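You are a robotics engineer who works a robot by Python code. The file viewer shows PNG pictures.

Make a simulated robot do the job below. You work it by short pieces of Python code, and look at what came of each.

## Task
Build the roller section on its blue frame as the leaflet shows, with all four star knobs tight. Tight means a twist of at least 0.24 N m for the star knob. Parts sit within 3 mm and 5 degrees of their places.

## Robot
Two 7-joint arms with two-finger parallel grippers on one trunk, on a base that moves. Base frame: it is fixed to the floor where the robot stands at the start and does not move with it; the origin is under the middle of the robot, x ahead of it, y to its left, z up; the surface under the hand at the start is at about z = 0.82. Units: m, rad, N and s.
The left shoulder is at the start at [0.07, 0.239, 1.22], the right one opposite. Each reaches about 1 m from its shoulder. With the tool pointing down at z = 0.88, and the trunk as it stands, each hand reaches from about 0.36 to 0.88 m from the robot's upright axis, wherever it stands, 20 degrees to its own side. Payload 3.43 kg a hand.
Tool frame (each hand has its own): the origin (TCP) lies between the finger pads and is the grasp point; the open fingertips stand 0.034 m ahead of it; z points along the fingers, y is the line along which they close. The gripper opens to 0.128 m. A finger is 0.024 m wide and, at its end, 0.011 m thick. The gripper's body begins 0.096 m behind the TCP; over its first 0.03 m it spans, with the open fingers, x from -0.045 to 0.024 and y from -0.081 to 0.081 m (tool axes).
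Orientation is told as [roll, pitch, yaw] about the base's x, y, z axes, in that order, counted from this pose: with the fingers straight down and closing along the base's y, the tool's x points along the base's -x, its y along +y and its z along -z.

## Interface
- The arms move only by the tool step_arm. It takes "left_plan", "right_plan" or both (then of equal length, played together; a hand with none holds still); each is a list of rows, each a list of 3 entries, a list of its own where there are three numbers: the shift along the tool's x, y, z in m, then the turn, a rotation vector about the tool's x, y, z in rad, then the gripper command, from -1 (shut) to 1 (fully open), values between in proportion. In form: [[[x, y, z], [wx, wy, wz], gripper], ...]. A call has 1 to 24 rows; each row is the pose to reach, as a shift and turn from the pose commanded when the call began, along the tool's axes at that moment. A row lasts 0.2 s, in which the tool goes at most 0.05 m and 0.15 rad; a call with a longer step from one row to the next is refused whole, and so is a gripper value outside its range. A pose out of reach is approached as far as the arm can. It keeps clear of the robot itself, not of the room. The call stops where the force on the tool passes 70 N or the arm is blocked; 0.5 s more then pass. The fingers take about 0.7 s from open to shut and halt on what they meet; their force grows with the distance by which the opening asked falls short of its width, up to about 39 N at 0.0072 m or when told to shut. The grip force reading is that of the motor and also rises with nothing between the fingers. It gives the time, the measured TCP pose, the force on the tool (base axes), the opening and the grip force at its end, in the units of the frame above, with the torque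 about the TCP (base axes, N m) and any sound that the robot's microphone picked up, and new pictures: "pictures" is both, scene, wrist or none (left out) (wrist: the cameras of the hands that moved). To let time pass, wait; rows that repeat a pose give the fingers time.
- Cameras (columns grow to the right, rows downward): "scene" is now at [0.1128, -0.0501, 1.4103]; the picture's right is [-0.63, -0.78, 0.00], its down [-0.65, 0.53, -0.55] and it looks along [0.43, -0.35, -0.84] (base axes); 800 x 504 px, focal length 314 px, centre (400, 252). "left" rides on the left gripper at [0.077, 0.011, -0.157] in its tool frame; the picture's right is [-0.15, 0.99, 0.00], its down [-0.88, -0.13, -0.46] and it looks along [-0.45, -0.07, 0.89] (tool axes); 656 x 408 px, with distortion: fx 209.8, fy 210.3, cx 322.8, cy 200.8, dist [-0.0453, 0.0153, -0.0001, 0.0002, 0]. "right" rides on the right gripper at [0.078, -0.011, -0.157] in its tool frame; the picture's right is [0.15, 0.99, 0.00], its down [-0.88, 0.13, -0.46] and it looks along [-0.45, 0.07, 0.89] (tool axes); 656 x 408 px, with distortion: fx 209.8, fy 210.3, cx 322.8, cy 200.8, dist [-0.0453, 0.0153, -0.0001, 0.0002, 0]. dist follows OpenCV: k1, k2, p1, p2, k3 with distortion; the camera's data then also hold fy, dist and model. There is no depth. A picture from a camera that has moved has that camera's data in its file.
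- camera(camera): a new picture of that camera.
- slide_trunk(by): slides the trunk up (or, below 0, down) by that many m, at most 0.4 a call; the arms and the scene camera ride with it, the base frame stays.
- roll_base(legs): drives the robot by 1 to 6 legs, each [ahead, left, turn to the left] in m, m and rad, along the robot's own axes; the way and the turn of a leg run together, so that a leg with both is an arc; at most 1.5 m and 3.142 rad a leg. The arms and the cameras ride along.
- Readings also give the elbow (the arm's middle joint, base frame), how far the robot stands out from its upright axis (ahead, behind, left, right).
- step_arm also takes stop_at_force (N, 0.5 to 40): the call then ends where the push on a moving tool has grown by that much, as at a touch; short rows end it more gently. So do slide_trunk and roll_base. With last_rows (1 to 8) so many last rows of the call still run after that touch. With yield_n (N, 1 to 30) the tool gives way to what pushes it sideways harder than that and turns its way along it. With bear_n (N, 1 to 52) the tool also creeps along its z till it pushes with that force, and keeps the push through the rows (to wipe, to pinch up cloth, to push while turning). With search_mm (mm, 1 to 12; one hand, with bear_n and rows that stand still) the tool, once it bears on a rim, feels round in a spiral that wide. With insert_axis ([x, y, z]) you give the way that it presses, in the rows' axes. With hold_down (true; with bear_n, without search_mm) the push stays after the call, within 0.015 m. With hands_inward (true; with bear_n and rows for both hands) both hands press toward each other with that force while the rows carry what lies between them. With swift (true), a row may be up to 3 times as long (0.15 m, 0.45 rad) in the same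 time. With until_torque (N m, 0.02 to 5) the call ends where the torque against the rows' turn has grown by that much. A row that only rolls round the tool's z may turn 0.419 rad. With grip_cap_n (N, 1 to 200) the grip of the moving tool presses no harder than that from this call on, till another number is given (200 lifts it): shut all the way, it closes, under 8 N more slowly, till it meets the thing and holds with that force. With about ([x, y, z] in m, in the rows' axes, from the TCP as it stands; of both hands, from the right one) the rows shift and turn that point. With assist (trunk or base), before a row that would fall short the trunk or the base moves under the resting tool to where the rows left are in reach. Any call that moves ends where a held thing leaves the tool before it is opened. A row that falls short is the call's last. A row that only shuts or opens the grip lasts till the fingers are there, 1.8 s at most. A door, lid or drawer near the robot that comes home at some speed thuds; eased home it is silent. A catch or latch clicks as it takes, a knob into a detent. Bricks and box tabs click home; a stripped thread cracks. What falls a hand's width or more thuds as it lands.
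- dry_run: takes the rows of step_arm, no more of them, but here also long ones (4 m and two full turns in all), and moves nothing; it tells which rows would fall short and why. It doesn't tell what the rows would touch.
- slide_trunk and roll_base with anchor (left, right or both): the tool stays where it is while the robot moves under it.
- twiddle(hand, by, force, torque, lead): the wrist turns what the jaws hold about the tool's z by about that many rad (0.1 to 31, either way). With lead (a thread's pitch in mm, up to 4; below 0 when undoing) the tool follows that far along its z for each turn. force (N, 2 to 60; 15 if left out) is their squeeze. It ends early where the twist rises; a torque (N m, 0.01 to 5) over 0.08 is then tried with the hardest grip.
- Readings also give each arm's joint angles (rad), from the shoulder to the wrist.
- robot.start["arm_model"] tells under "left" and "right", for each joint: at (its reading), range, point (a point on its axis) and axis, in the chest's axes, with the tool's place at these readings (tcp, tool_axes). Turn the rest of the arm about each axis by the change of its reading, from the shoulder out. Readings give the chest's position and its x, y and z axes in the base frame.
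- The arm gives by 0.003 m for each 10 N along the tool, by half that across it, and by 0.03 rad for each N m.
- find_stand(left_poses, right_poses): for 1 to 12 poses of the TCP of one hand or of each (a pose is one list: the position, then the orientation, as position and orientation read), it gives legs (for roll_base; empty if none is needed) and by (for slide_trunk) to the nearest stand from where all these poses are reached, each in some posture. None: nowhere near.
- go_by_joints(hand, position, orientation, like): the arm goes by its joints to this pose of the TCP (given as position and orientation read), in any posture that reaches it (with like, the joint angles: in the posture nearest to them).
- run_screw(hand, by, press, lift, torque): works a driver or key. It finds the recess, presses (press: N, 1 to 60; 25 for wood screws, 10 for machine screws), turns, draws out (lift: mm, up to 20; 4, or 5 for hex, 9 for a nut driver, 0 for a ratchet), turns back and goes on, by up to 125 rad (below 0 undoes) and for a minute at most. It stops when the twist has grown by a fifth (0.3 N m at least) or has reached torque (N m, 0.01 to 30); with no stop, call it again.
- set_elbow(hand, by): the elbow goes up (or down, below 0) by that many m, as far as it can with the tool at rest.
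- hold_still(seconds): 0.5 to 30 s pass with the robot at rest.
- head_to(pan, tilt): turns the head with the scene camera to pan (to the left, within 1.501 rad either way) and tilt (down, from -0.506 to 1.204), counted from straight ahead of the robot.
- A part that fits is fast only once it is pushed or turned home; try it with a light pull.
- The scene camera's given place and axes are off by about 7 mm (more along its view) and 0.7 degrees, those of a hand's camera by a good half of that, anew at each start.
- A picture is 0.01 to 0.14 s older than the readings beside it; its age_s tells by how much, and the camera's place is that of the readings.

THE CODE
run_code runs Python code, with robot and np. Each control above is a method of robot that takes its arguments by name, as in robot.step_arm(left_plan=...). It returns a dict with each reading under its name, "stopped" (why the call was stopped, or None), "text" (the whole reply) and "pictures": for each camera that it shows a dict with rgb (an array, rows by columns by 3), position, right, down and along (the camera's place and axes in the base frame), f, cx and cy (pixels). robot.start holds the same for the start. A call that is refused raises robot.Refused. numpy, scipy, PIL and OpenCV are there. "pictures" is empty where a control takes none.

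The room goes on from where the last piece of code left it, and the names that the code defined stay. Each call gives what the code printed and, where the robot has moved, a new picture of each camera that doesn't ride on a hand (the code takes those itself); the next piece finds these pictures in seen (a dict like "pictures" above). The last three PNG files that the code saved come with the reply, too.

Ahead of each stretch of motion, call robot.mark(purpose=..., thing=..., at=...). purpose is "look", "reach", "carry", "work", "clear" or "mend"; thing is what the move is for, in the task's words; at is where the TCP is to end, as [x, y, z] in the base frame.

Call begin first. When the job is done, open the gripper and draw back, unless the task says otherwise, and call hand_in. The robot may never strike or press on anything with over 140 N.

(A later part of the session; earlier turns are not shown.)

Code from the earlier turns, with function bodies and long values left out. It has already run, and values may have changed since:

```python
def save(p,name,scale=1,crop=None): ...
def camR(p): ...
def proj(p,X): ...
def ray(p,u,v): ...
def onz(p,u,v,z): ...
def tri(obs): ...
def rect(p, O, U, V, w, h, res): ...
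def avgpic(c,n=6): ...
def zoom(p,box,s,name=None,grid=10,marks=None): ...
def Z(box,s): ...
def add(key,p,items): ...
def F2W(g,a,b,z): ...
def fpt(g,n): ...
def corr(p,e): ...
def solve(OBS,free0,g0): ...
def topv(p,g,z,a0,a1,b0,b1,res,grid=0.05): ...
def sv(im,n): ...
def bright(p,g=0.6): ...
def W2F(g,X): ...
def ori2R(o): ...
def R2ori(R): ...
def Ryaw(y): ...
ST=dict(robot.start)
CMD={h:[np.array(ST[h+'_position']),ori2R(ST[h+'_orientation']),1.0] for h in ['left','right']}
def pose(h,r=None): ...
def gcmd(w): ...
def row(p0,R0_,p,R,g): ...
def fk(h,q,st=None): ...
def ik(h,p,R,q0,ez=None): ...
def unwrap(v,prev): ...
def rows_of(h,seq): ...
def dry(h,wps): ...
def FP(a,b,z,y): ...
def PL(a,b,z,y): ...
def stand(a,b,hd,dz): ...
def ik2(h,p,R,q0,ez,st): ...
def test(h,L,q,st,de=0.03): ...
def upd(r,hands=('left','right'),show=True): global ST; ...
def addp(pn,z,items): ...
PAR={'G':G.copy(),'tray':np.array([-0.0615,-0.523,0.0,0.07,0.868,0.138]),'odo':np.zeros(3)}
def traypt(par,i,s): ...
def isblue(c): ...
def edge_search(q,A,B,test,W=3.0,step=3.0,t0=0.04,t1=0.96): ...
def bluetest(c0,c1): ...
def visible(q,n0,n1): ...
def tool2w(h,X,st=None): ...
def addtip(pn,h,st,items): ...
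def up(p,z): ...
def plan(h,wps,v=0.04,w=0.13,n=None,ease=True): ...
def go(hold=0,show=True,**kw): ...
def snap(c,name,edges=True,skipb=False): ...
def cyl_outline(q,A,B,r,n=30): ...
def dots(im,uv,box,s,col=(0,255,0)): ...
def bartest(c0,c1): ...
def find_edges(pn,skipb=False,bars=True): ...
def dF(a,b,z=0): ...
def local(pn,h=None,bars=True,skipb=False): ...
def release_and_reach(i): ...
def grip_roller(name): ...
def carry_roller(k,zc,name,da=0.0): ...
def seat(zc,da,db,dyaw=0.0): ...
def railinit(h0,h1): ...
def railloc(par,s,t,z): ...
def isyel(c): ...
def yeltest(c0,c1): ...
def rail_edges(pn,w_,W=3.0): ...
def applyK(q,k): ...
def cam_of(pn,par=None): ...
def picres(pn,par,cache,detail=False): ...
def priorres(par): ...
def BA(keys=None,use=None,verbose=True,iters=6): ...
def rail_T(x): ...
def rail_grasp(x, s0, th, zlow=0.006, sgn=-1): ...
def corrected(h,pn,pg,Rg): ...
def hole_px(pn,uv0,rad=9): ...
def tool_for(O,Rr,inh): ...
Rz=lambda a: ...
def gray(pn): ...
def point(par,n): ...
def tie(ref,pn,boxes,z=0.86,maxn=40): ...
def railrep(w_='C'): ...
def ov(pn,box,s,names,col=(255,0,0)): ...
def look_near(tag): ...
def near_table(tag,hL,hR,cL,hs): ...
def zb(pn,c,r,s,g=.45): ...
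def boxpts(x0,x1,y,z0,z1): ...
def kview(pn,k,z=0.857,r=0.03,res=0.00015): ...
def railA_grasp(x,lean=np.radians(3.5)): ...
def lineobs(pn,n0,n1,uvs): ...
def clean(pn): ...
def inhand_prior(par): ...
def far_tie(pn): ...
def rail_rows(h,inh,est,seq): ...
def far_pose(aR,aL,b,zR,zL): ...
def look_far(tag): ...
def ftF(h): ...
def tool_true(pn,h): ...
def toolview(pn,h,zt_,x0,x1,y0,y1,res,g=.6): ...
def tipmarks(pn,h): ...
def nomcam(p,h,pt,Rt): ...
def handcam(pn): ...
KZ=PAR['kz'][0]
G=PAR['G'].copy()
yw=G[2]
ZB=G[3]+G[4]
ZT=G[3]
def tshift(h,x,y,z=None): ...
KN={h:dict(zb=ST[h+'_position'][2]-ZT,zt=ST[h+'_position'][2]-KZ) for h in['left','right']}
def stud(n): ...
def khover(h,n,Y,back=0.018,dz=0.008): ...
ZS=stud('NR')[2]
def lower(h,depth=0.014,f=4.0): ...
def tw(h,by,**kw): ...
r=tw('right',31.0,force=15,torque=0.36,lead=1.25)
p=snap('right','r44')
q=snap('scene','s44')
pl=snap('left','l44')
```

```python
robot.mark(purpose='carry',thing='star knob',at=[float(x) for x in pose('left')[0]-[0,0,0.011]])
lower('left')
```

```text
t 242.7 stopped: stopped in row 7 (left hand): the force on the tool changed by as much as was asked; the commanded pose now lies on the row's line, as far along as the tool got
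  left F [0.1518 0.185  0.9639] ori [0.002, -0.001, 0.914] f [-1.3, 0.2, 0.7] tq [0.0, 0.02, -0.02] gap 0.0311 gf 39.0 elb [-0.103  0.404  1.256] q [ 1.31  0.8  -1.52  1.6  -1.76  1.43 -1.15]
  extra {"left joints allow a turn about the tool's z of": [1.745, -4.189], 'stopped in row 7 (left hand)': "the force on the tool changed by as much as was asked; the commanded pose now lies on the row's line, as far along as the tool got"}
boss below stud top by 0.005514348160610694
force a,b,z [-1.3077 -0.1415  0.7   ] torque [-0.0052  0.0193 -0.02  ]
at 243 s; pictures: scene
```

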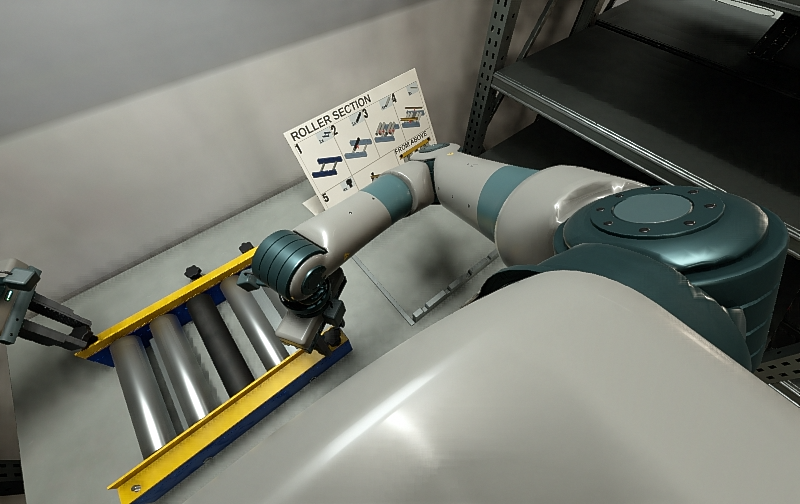

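```python
robot.mark(purpose='work',thing='star knob',at=[float(x) for x in pose('left')[0]-[0,0,0.005]])
r=tw('left',31.0,force=15,torque=0.36,lead=1.25)
pl=snap('left','l45',edges=False);save(pl,'c.png',2)
```

```text
t 302.4 stopped: None
  left F [0.1528 0.1856 0.9612] ori [-0.004, 0.016, -0.475] f [-0.6, 0.3, -0.1] tq [0.03, 0.01, 0.01] gap 0.0483 gf 0.0 elb [-0.101  0.402  1.234] q [ 1.24  0.78 -1.42  1.59 -1.8   1.5  -2.56]
  extra {'left_mean force': [-0.51, 0.2, -0.2], 'right_mean force': [-0.06, -0.01, -0.3], 'fingers rolled': 17.104, 'strokes': 6}
dz -0.0026999999999999247
at 302 s; pictures: scene, c.png
```

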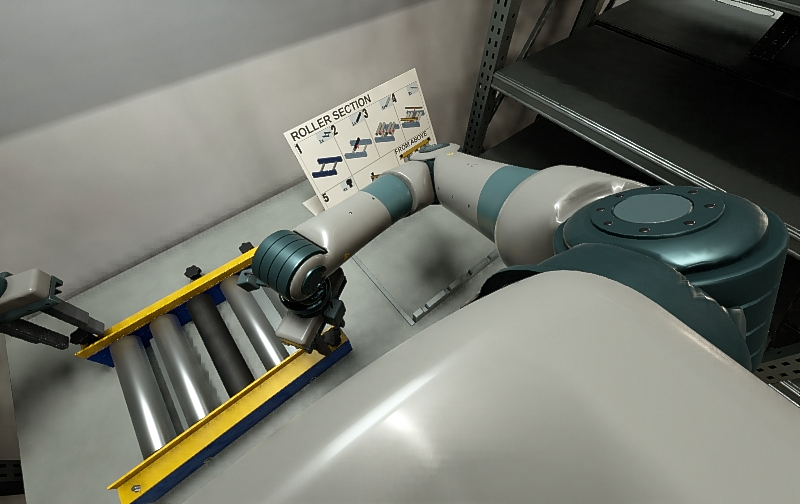

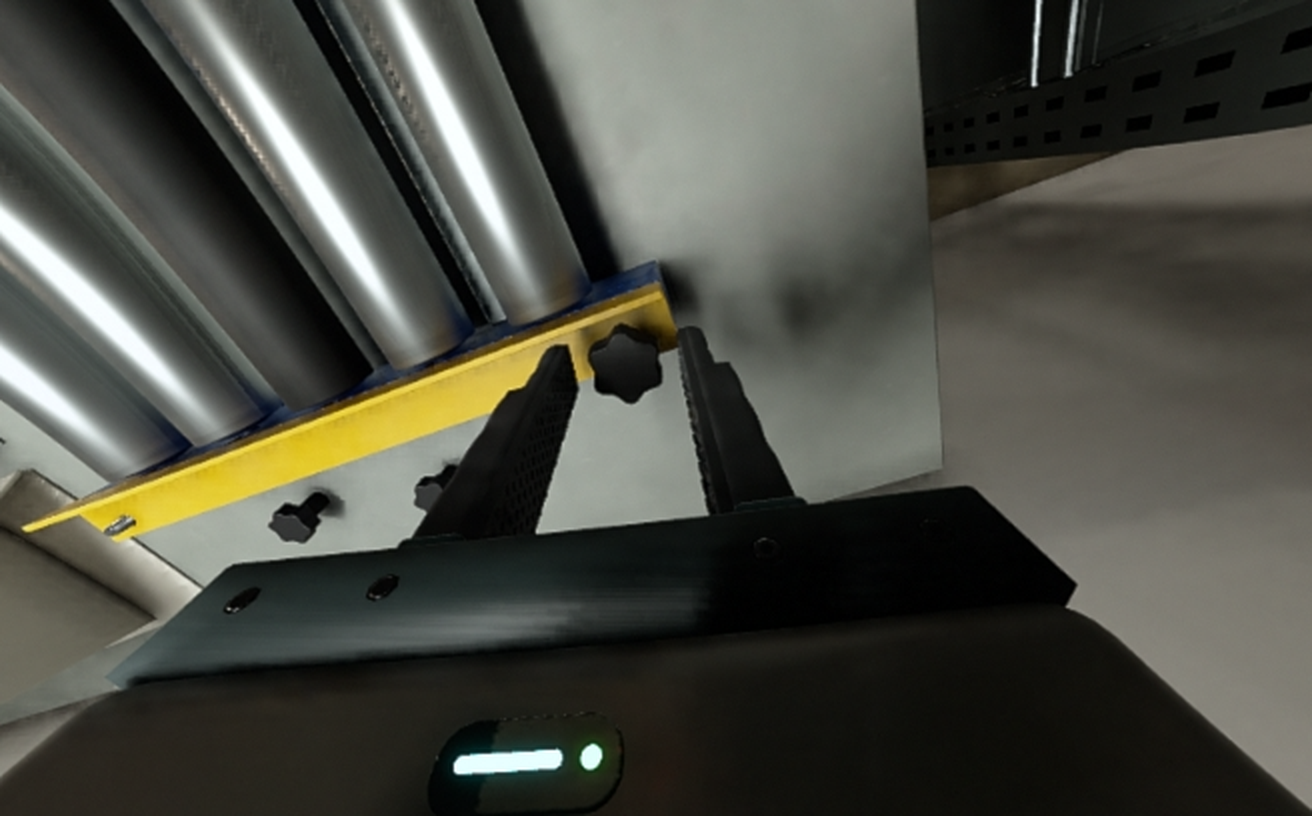

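```python
r=tw('left',31.0,force=15,torque=0.36,lead=1.25)
pl=snap('left','l46',edges=False);save(pl,'c.png',2)
```

```text
t 356.1 stopped: the twist at the wrist rose to the torque asked for
  left F [0.1514 0.1856 0.9591] ori [0.023, 0.002, 1.512] f [-0.2, 0.2, 0.4] tq [0.01, 0.01, 0.0] gap 0.048 gf 0.0 elb [-0.113  0.395  1.207] q [ 1.13  0.76 -1.24  1.57 -1.87  1.59 -0.61]
  extra {'left_mean force': [-0.12, 0.07, 0.11], 'right_mean force': [-0.07, -0.11, -0.2], 'fingers rolled': 8.43, 'strokes': 6}
dz -0.002100000000000102
at 356 s; pictures: scene, c.png
```

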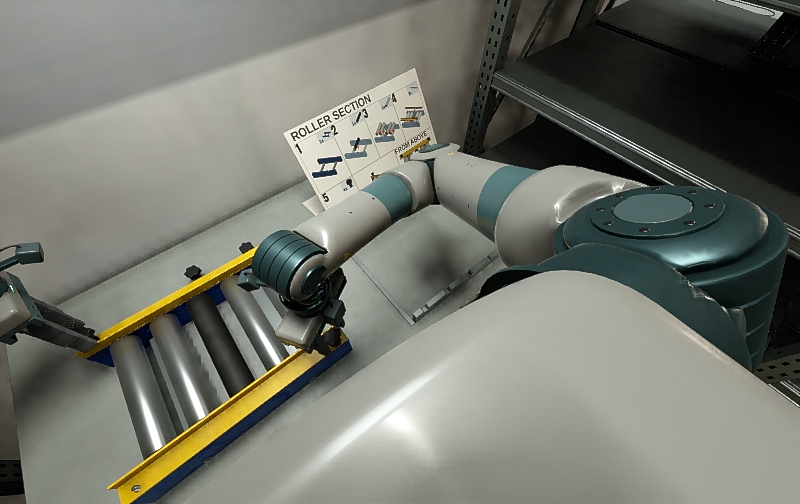

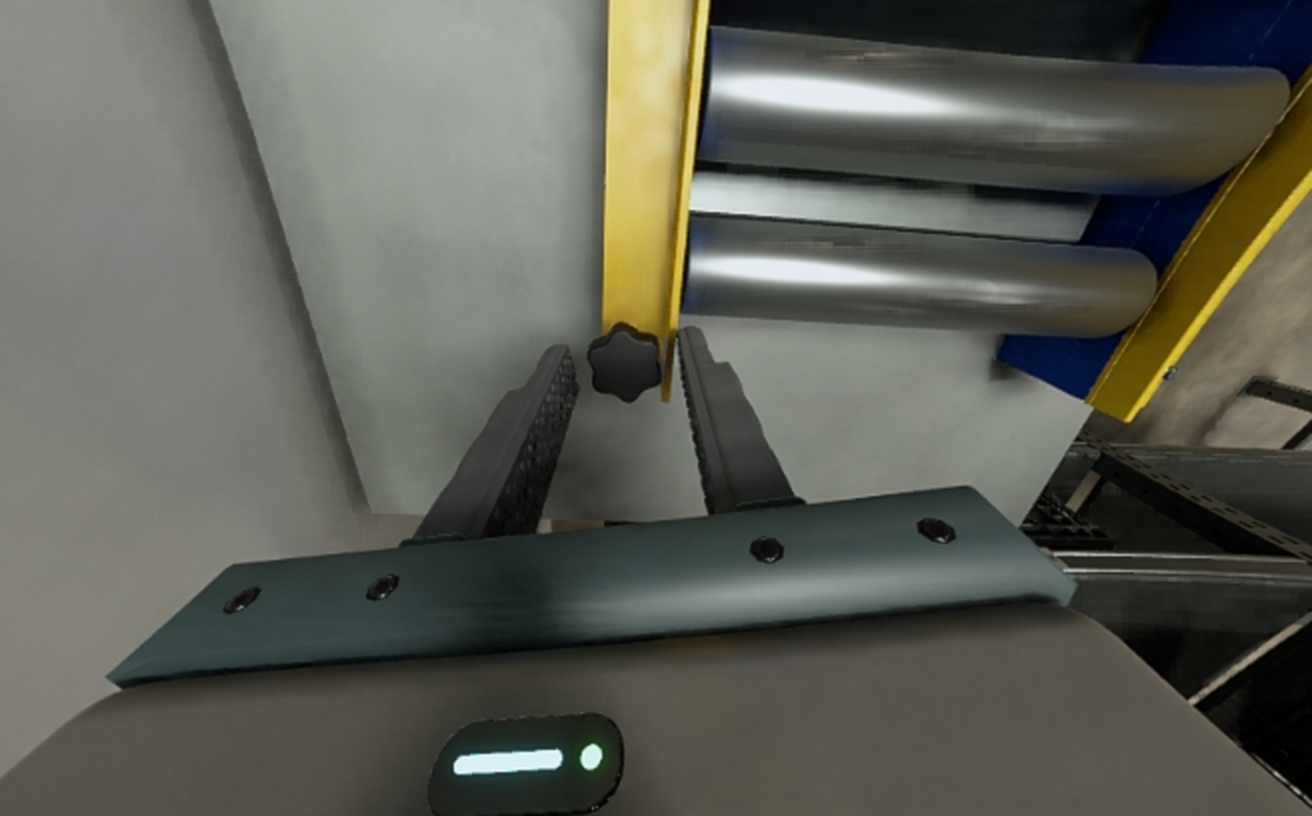

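```python
Y2=yw+np.radians(85)
p0,R0=pose('left')
k2=np.array(PAR['k2']).copy();print(k2,W2F(G,np.r_[k2[:2],0.85]))
ph=np.r_[k2[:2],0.92]
wp=[dict(p=up(p0,0.995) if False else np.r_[p0[:2],0.995],r=0.015,v=0.025),
    dict(p=F2W(G,0.225,0.06,0.985),R=Ryaw(Y2),g=gcmd(0.044),r=0.05),
    dict(p=ph,R=Ryaw(Y2),v=0.03)]
rows=plan('left',wp);print(len(rows))
r=robot.dry_run(left_plan=rows);print(r['text'])
dry('left',[(np.r_[p0[:2],0.995],R0),(ph,Ryaw(Y2)),(np.r_[k2[:2],0.8796],Ryaw(Y2)),(np.r_[k2[:2],0.99],Ryaw(Y2)),(stud('FR')+[0,0,0.07],Ryaw(yw+np.radians(60))),(stud('FR')+[0,0,0.05],Ryaw(yw+np.radians(60)))])
```

```text
[ 0.6964 -0.2089  0.8557] [ 0.232  -0.0106  0.85  ]
15
every row is in reach
every row is in reach
at 356 s; pictures: scene
```

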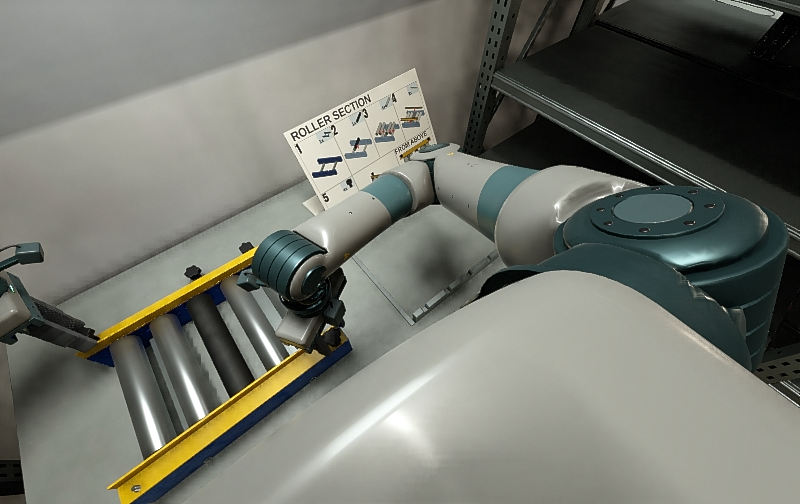

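```python
robot.mark(purpose='reach',thing='star knob',at=[float(x) for x in np.r_[k2[:2],0.8796]])
go(left=rows)
pl=snap('left','l47',edges=False);save(pl,'c.png',2)
z=ST['left_position'][2]
sv(toolview('l47','left',z-KZ,-.035,.035,-.035,.035,0.0001),'d.png')
```

```text
t 360.5 stopped: None
  left F [ 0.2333 -0.011   0.9204] ori [0.023, 0.005, 2.728] f [0.1, -0.2, 1.5] tq [0.0, -0.06, 0.0] gap 0.0443 gf 0.1 elb [-0.032  0.211  1.167] q [ 1.13  0.28 -1.21  1.14 -2.04  1.57  0.63]
  extra {"left joints allow a turn about the tool's z of": [3.665, -2.793]}
at 361 s; pictures: scene, c.png, d.png
```

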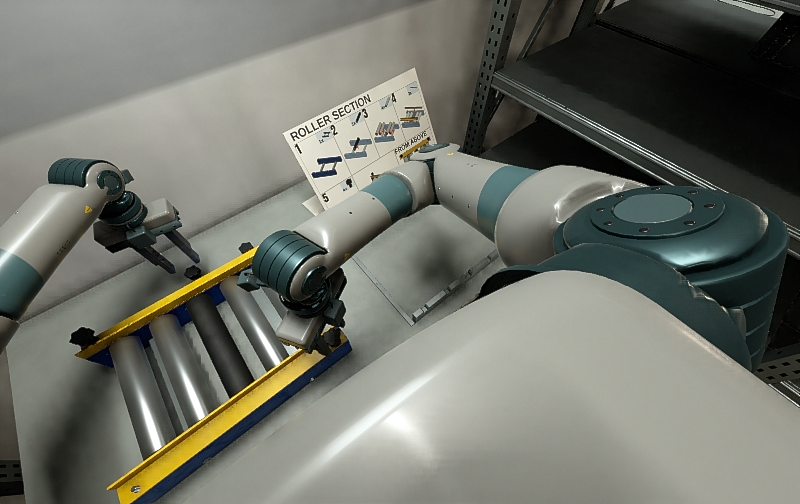

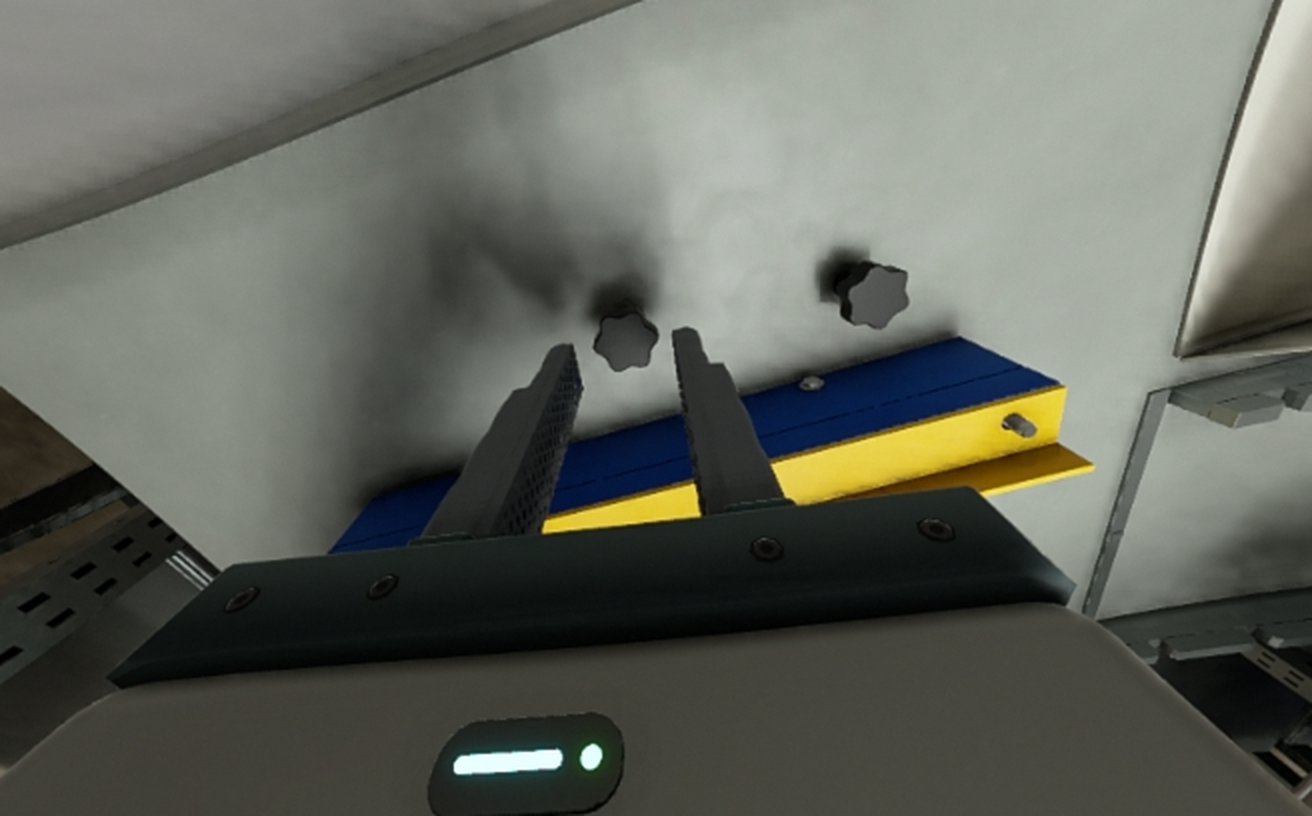

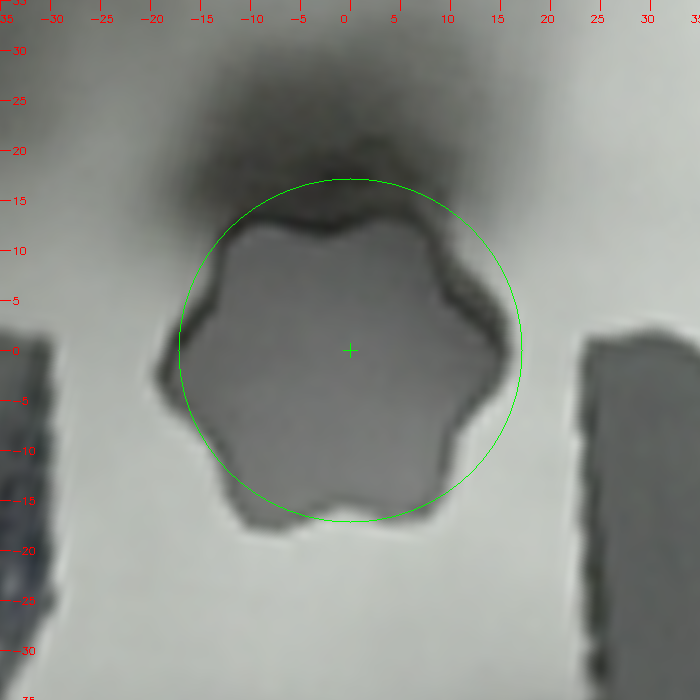

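```python
R0=np.diag([-1.,1.,-1.])
for h in ['left','right']:
    CMD[h][0],CMD[h][1]=pose(h)
print(pose('left'),pose('right'))
sv(toolview('l47','left',ST['left_position'][2]-KZ,-.035,.035,-.035,.035,0.0001),'d.png')
# any other helper that leans on globals that I may have overwritten
import types
names=set()
for k,v in list(globals().items()):
    if isinstance(v,types.FunctionType) and k in ('ori2R','R2ori','pose','plan','go','upd','row','dry','rows_of','toolview','handcam','rect','stud','point','khover','lower','tshift','tw','F2W','W2F','gcmd','unwrap','snap','ik2','fk','topv','Ryaw','Rz'):
        names|={n for n in v.__code__.co_names if n in globals() and not callable(globals()[n]) and not isinstance(globals()[n],types.ModuleType)}
print(names)
```

```text
(array([ 0.6976, -0.2096,  0.9204]), array([[ 0.9157, -0.4019, -0.0047],
       [-0.4019, -0.9154, -0.0231],
       [ 0.005 ,  0.023 , -0.9997]])) (array([ 0.2823, -0.2781,  0.9584]), array([[ 0.9577,  0.2875, -0.0147],
       [ 0.2874, -0.9578, -0.0034],
       [-0.015 , -0.001 , -0.9999]]))
{'PST', 'ST', 'ZS', 'robot', 'FIX', 'PICS', 'AM', 'R0', 'CMD', 'G', 'KN', 'LOG', 'PAR'}
at 361 s; pictures: d.png
```

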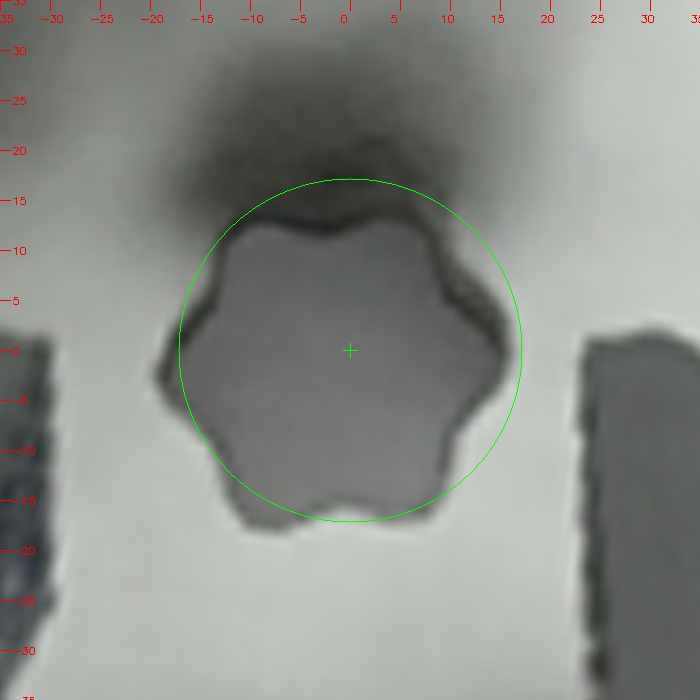

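```python
pL,RL=pose('left')
kc=pL+RL@np.array([-0.0021,-0.0017,pL[2]-KZ]);print(W2F(G,kc))
Y2=yw+np.radians(144.5)
rows=plan('left',[dict(p=np.r_[kc[:2],0.897],R=Ryaw(Y2),r=0.008,v=0.02),dict(p=np.r_[kc[:2],0.8796],v=0.015)])
print(len(rows))
go(left=rows,hold=1)
go(left=plan('left',[dict(g=-1)],n=1))
z=ST['left_position'][2];KN['left']=dict(zb=z-ZT,zt=z-KZ);print(KN['left'])
pl=snap('left','l48',edges=False)
sv(toolview('l48','left',z-KZ,-.035,.035,-.035,.035,0.0001),'d.png')
```

```text
[ 0.2316 -0.0105  0.8556]
6
t 362.3 stopped: None
  left F [ 0.2294 -0.0109  0.8776] ori [0.002, -0.006, 2.265] f [-0.4, -0.2, 0.3] tq [0.0, 0.0, -0.01] gap 0.0443 gf 0.0 elb [-0.034  0.203  1.161] q [ 1.12  0.26 -1.3   1.07 -2.02  1.49  0.16]
  extra {"left joints allow a turn about the tool's z of": [3.142, -3.142]}
t 362.9 stopped: None
  left F [ 0.2299 -0.0101  0.8775] ori [0.002, -0.006, 2.264] f [0.0, 0.0, -0.4] tq [0.0, 0.04, -0.03] gap 0.031 gf 38.7 elb [-0.034  0.201  1.162] q [ 1.12  0.26 -1.3   1.07 -2.02  1.49  0.16]
  extra {'left_mean force': [-0.08, 0.26, 0.22], 'right_mean force': [-0.36, 0.21, 0.12], "left joints allow a turn about the tool's z of": [3.142, -3.142]}
{'zb': np.float64(0.05876576283487889), 'zt': np.float64(0.021869147618723606)}
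at 363 s; pictures: scene, d.png
```

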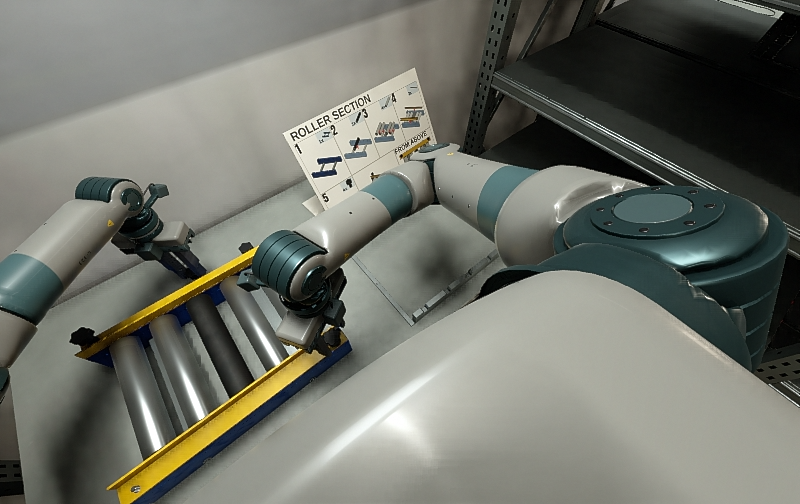

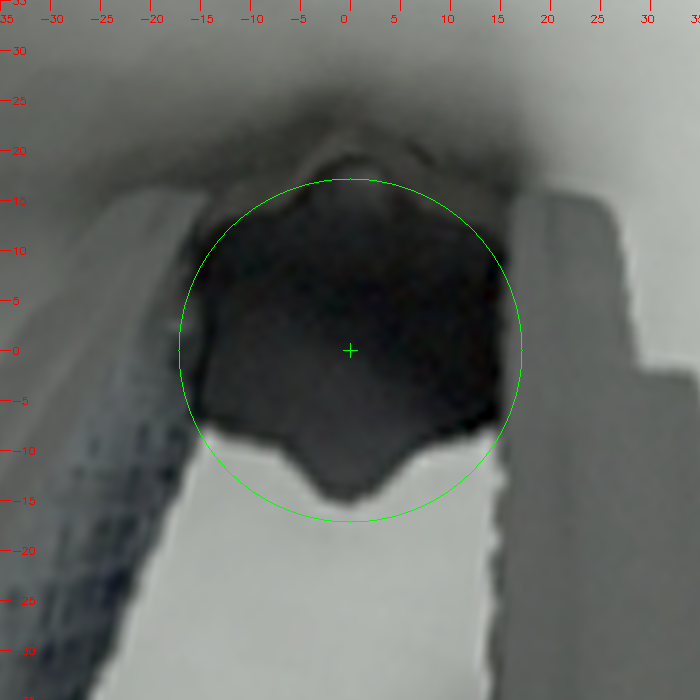

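```python
Y3=yw+np.radians(85)
pL,RL=pose('left')
ph=khover('left','FR',Y3)
print(W2F(G,ph))
wp=[dict(p=np.r_[pL[:2],0.995],r=0.03,v=0.035),
    dict(p=ph+np.r_[dF(0.012,0.02)[:2],0.028],R=Ryaw(Y3),r=0.02),
    dict(p=ph,v=0.02)]
rows=plan('left',wp);print(len(rows))
# clearance of the boss along the way
for rw in rows:
    q=pL+RL@np.array(rw[0]);print(W2F(G,q).round(3),round(q[2]-KN['left']['zb'],3))
print(robot.dry_run(left_plan=rows)['text'])
```

```text
[ 0.1536 -0.1671  0.9744]
14
[ 0.23  -0.01   0.893] 0.834
[ 0.23  -0.01   0.921] 0.863
[ 0.23  -0.01   0.955] 0.897
[ 0.227 -0.017  0.988] 0.929
[ 0.219 -0.033  0.996] 0.937
[ 0.211 -0.05   0.997] 0.938
[ 0.204 -0.066  0.998] 0.939
[ 0.196 -0.083  0.999] 0.94
[ 0.188 -0.099  1.   ] 0.941
[ 0.18  -0.116  1.001] 0.942
[ 0.172 -0.133  1.001] 0.943
[ 0.162 -0.153  0.994] 0.935
[ 0.157 -0.162  0.981] 0.922
[ 0.154 -0.167  0.974] 0.916
every row is in reach
at 363 s; pictures: scene
```

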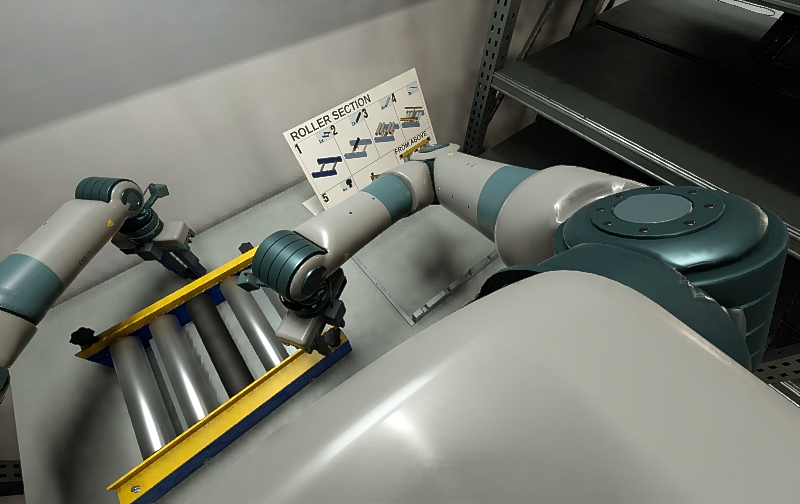

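```python
robot.mark(purpose='carry',thing='star knob',at=[float(x) for x in stud('FR')+[0,0,KN['left']['zb']-0.005]])
go(left=rows,hold=1)
pl=snap('left','l49',edges=False);save(pl,'c.png',2)
z=ST['left_position'][2]
a=toolview('l49','left',z-ZS,-.035,.045,-.04,.04,0.0001)
b=toolview('l49','left',KN['left']['zt'],-.035,.045,-.04,.04,0.0001)
sv(np.hstack([a,b]),'d.png')
```

```text
t 366.1 stopped: None
  left F [ 0.1551 -0.1682  0.975 ] ori [0.0, -0.005, 1.229] f [-0.3, -0.2, 0.0] tq [0.0, -0.01, 0.02] gap 0.031 gf 39.1 elb [-0.007  0.133  1.206] q [ 1.25  0.1  -1.39  1.31 -1.92  1.62 -0.47]
  extra {"left joints allow a turn about the tool's z of": [2.443, -3.665]}
at 366 s; pictures: scene, c.png, d.png
```

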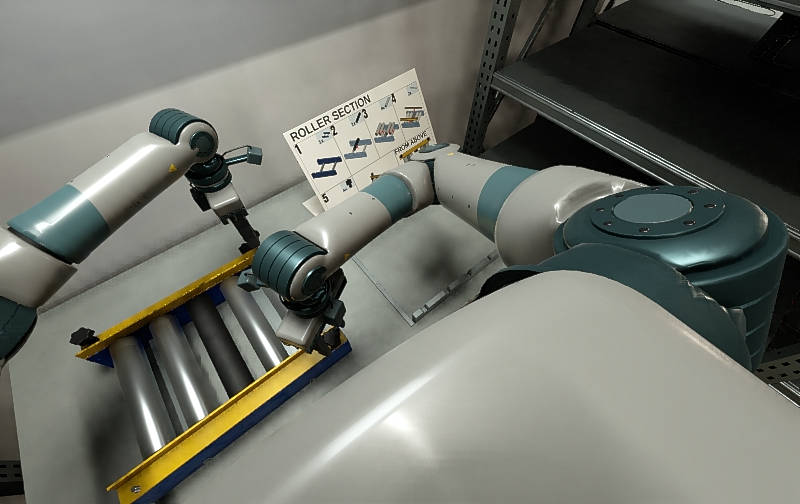

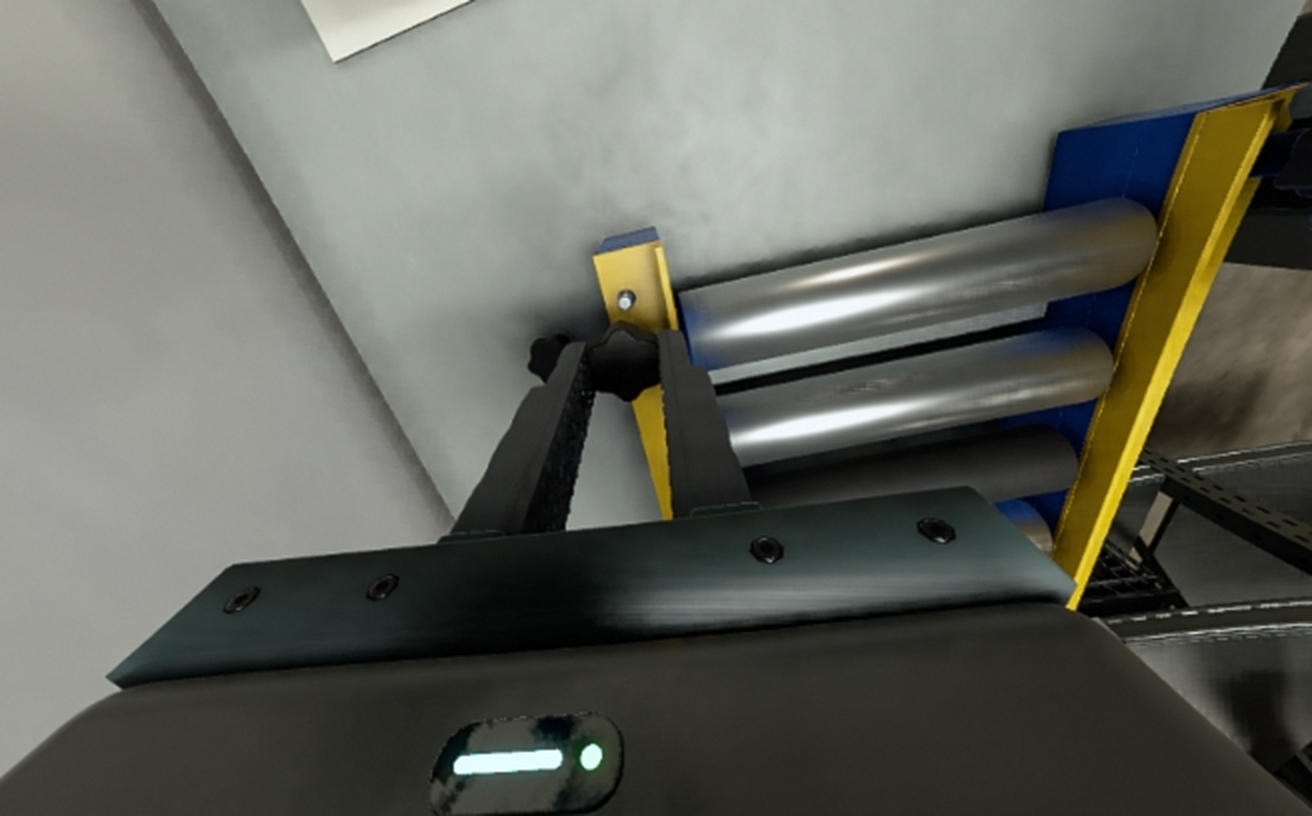

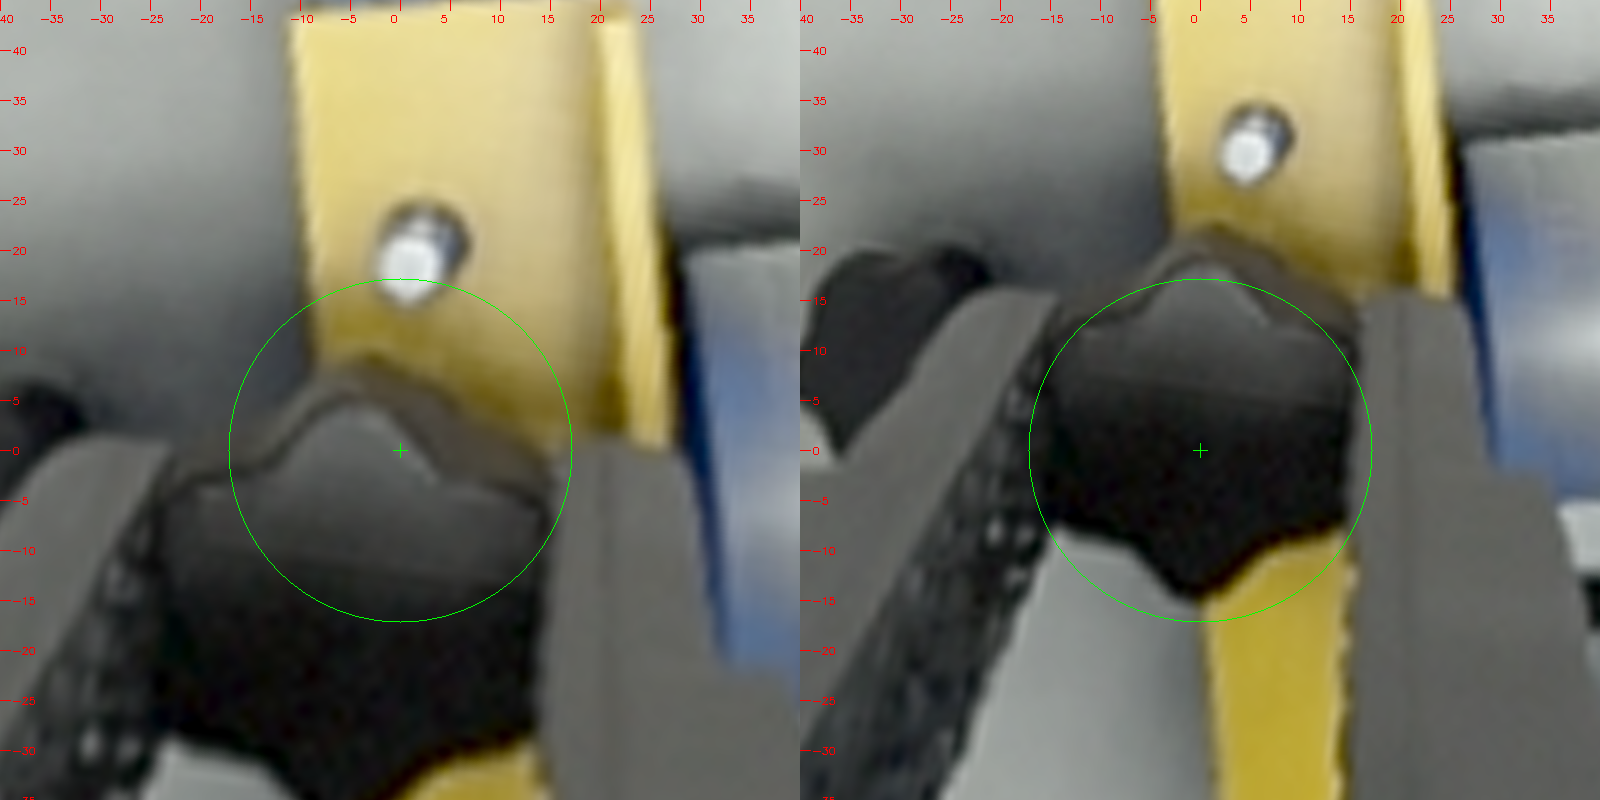

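```python
q=tshift('left',0.0161,0.0009,ZS+KN['left']['zb']+0.005)
go(left=plan('left',[dict(p=q,v=0.008)]),hold=1)
print('aim',W2F(G,q))
lower('left')
```

```text
t 367.2 stopped: None
  left F [ 0.152  -0.1836  0.9718] ori [0.0, -0.005, 1.229] f [-0.3, 0.3, 0.5] tq [0.01, 0.02, 0.01] gap 0.031 gf 39.0 elb [-0.006  0.119  1.208] q [ 1.25  0.07 -1.4   1.28 -1.93  1.62 -0.46]
  extra {"left joints allow a turn about the tool's z of": [2.443, -3.84]}
aim [ 0.1528 -0.1842  0.9714]
t 369.2 stopped: stopped in row 7 (left hand): the force on the tool changed by as much as was asked; the commanded pose now lies on the row's line, as far along as the tool got
  left F [ 0.1511 -0.183   0.9606] ori [0.0, -0.007, 1.229] f [0.4, 1.0, 0.4] tq [0.07, -0.01, 0.02] gap 0.031 gf 39.7 elb [-0.012  0.119  1.199] q [ 1.23  0.06 -1.4   1.27 -1.95  1.61 -0.47]
  extra {"left joints allow a turn about the tool's z of": [2.443, -3.84], 'stopped in row 7 (left hand)': "the force on the tool changed by as much as was asked; the commanded pose now lies on the row's line, as far along as the tool got"}
boss below stud top by 0.005814348160610661
force a,b,z [0.129  1.0693 0.4   ] torque [0.0702 0.0084 0.02  ]
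at 369 s; pictures: scene
```

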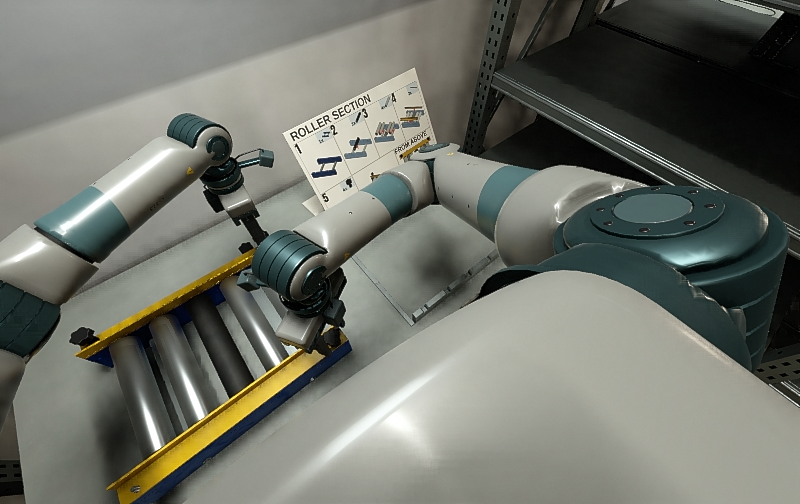

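```python
robot.mark(purpose='work',thing='star knob',at=[float(x) for x in pose('left')[0]-[0,0,0.005]])
r=tw('left',31.0,force=15,torque=0.36,lead=1.25)
pl=snap('left','l50',edges=False);save(pl,'c.png',2)
```

```text
t 429.6 stopped: None
  left F [ 0.1524 -0.1839  0.9575] ori [-0.013, -0.012, -0.868] f [0.5, 0.3, -0.6] tq [0.0, -0.02, 0.02] gap 0.0487 gf 0.1 elb [0.007 0.12  1.264] q [ 1.42  0.08 -1.72  1.28 -1.68  1.36 -2.51]
  extra {'left_mean force': [0.17, -0.33, -0.01], 'right_mean force': [-0.01, 0.08, 0.05], 'fingers rolled': 17.802, 'strokes': 7}
dz -0.0030999999999999917
at 430 s; pictures: scene, c.png
```

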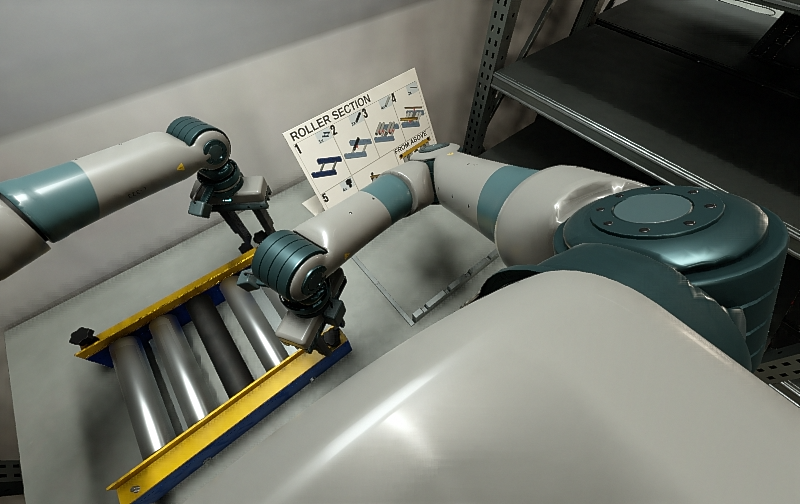

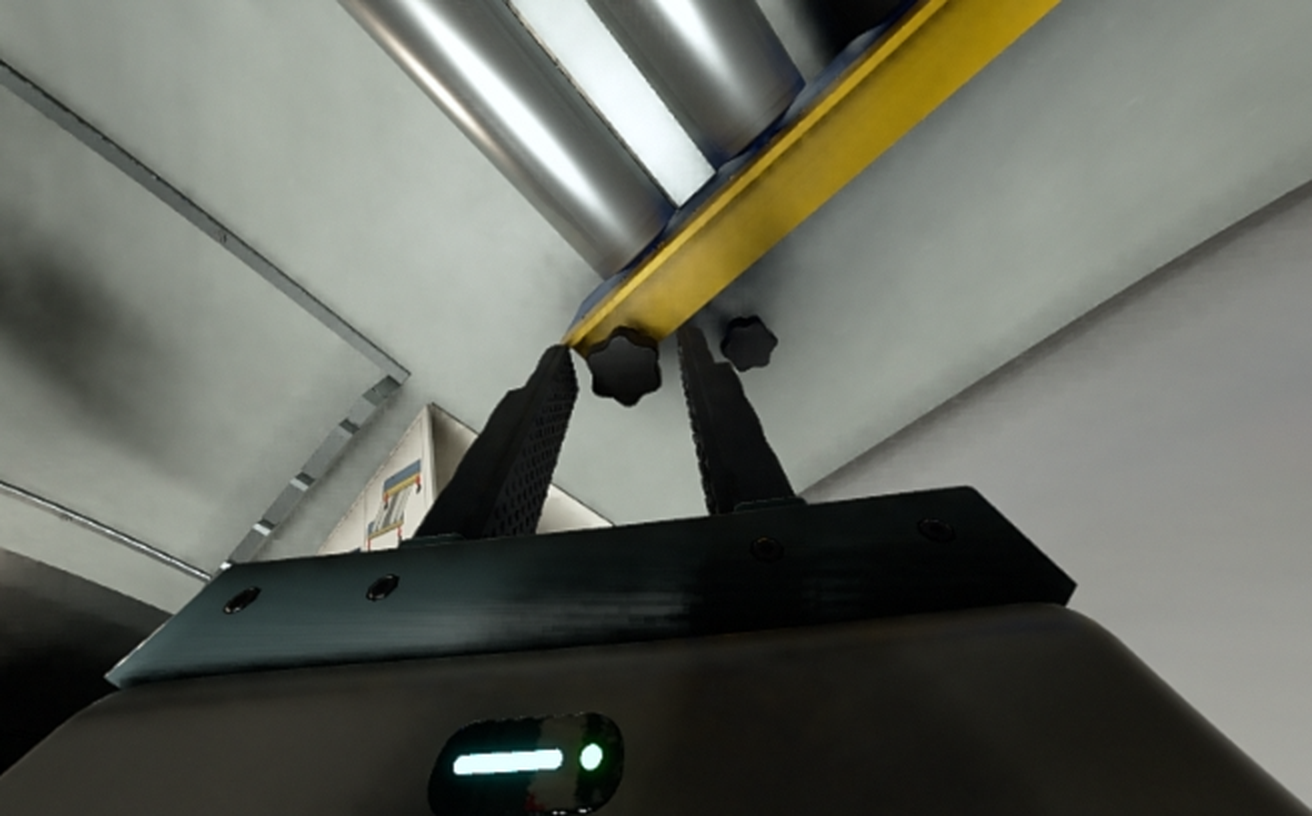

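```python
r=tw('left',31.0,force=15,torque=0.36,lead=1.25)
pl=snap('left','l51',edges=False);save(pl,'c.png',2)
print('boss z',ST['left_position'][2]-KN['left']['zb'])
```

```text
t 482.0 stopped: the twist at the wrist rose to the torque asked for
  left F [ 0.1523 -0.1848  0.9559] ori [0.009, 0.025, 2.288] f [-0.3, -0.8, -0.7] tq [0.0, 0.02, 0.03] gap 0.0489 gf 0.1 elb [0.001 0.127 1.239] q [ 1.34  0.09 -1.6   1.29 -1.79  1.43  0.64]
  extra {'left_mean force': [0.03, 0.12, 0.32], 'right_mean force': [-0.14, 0.01, 0.05], 'fingers rolled': 7.819, 'strokes': 5}
dz -0.0016000000000000458
boss z 0.8971342371651211
at 482 s; pictures: scene, c.png
```

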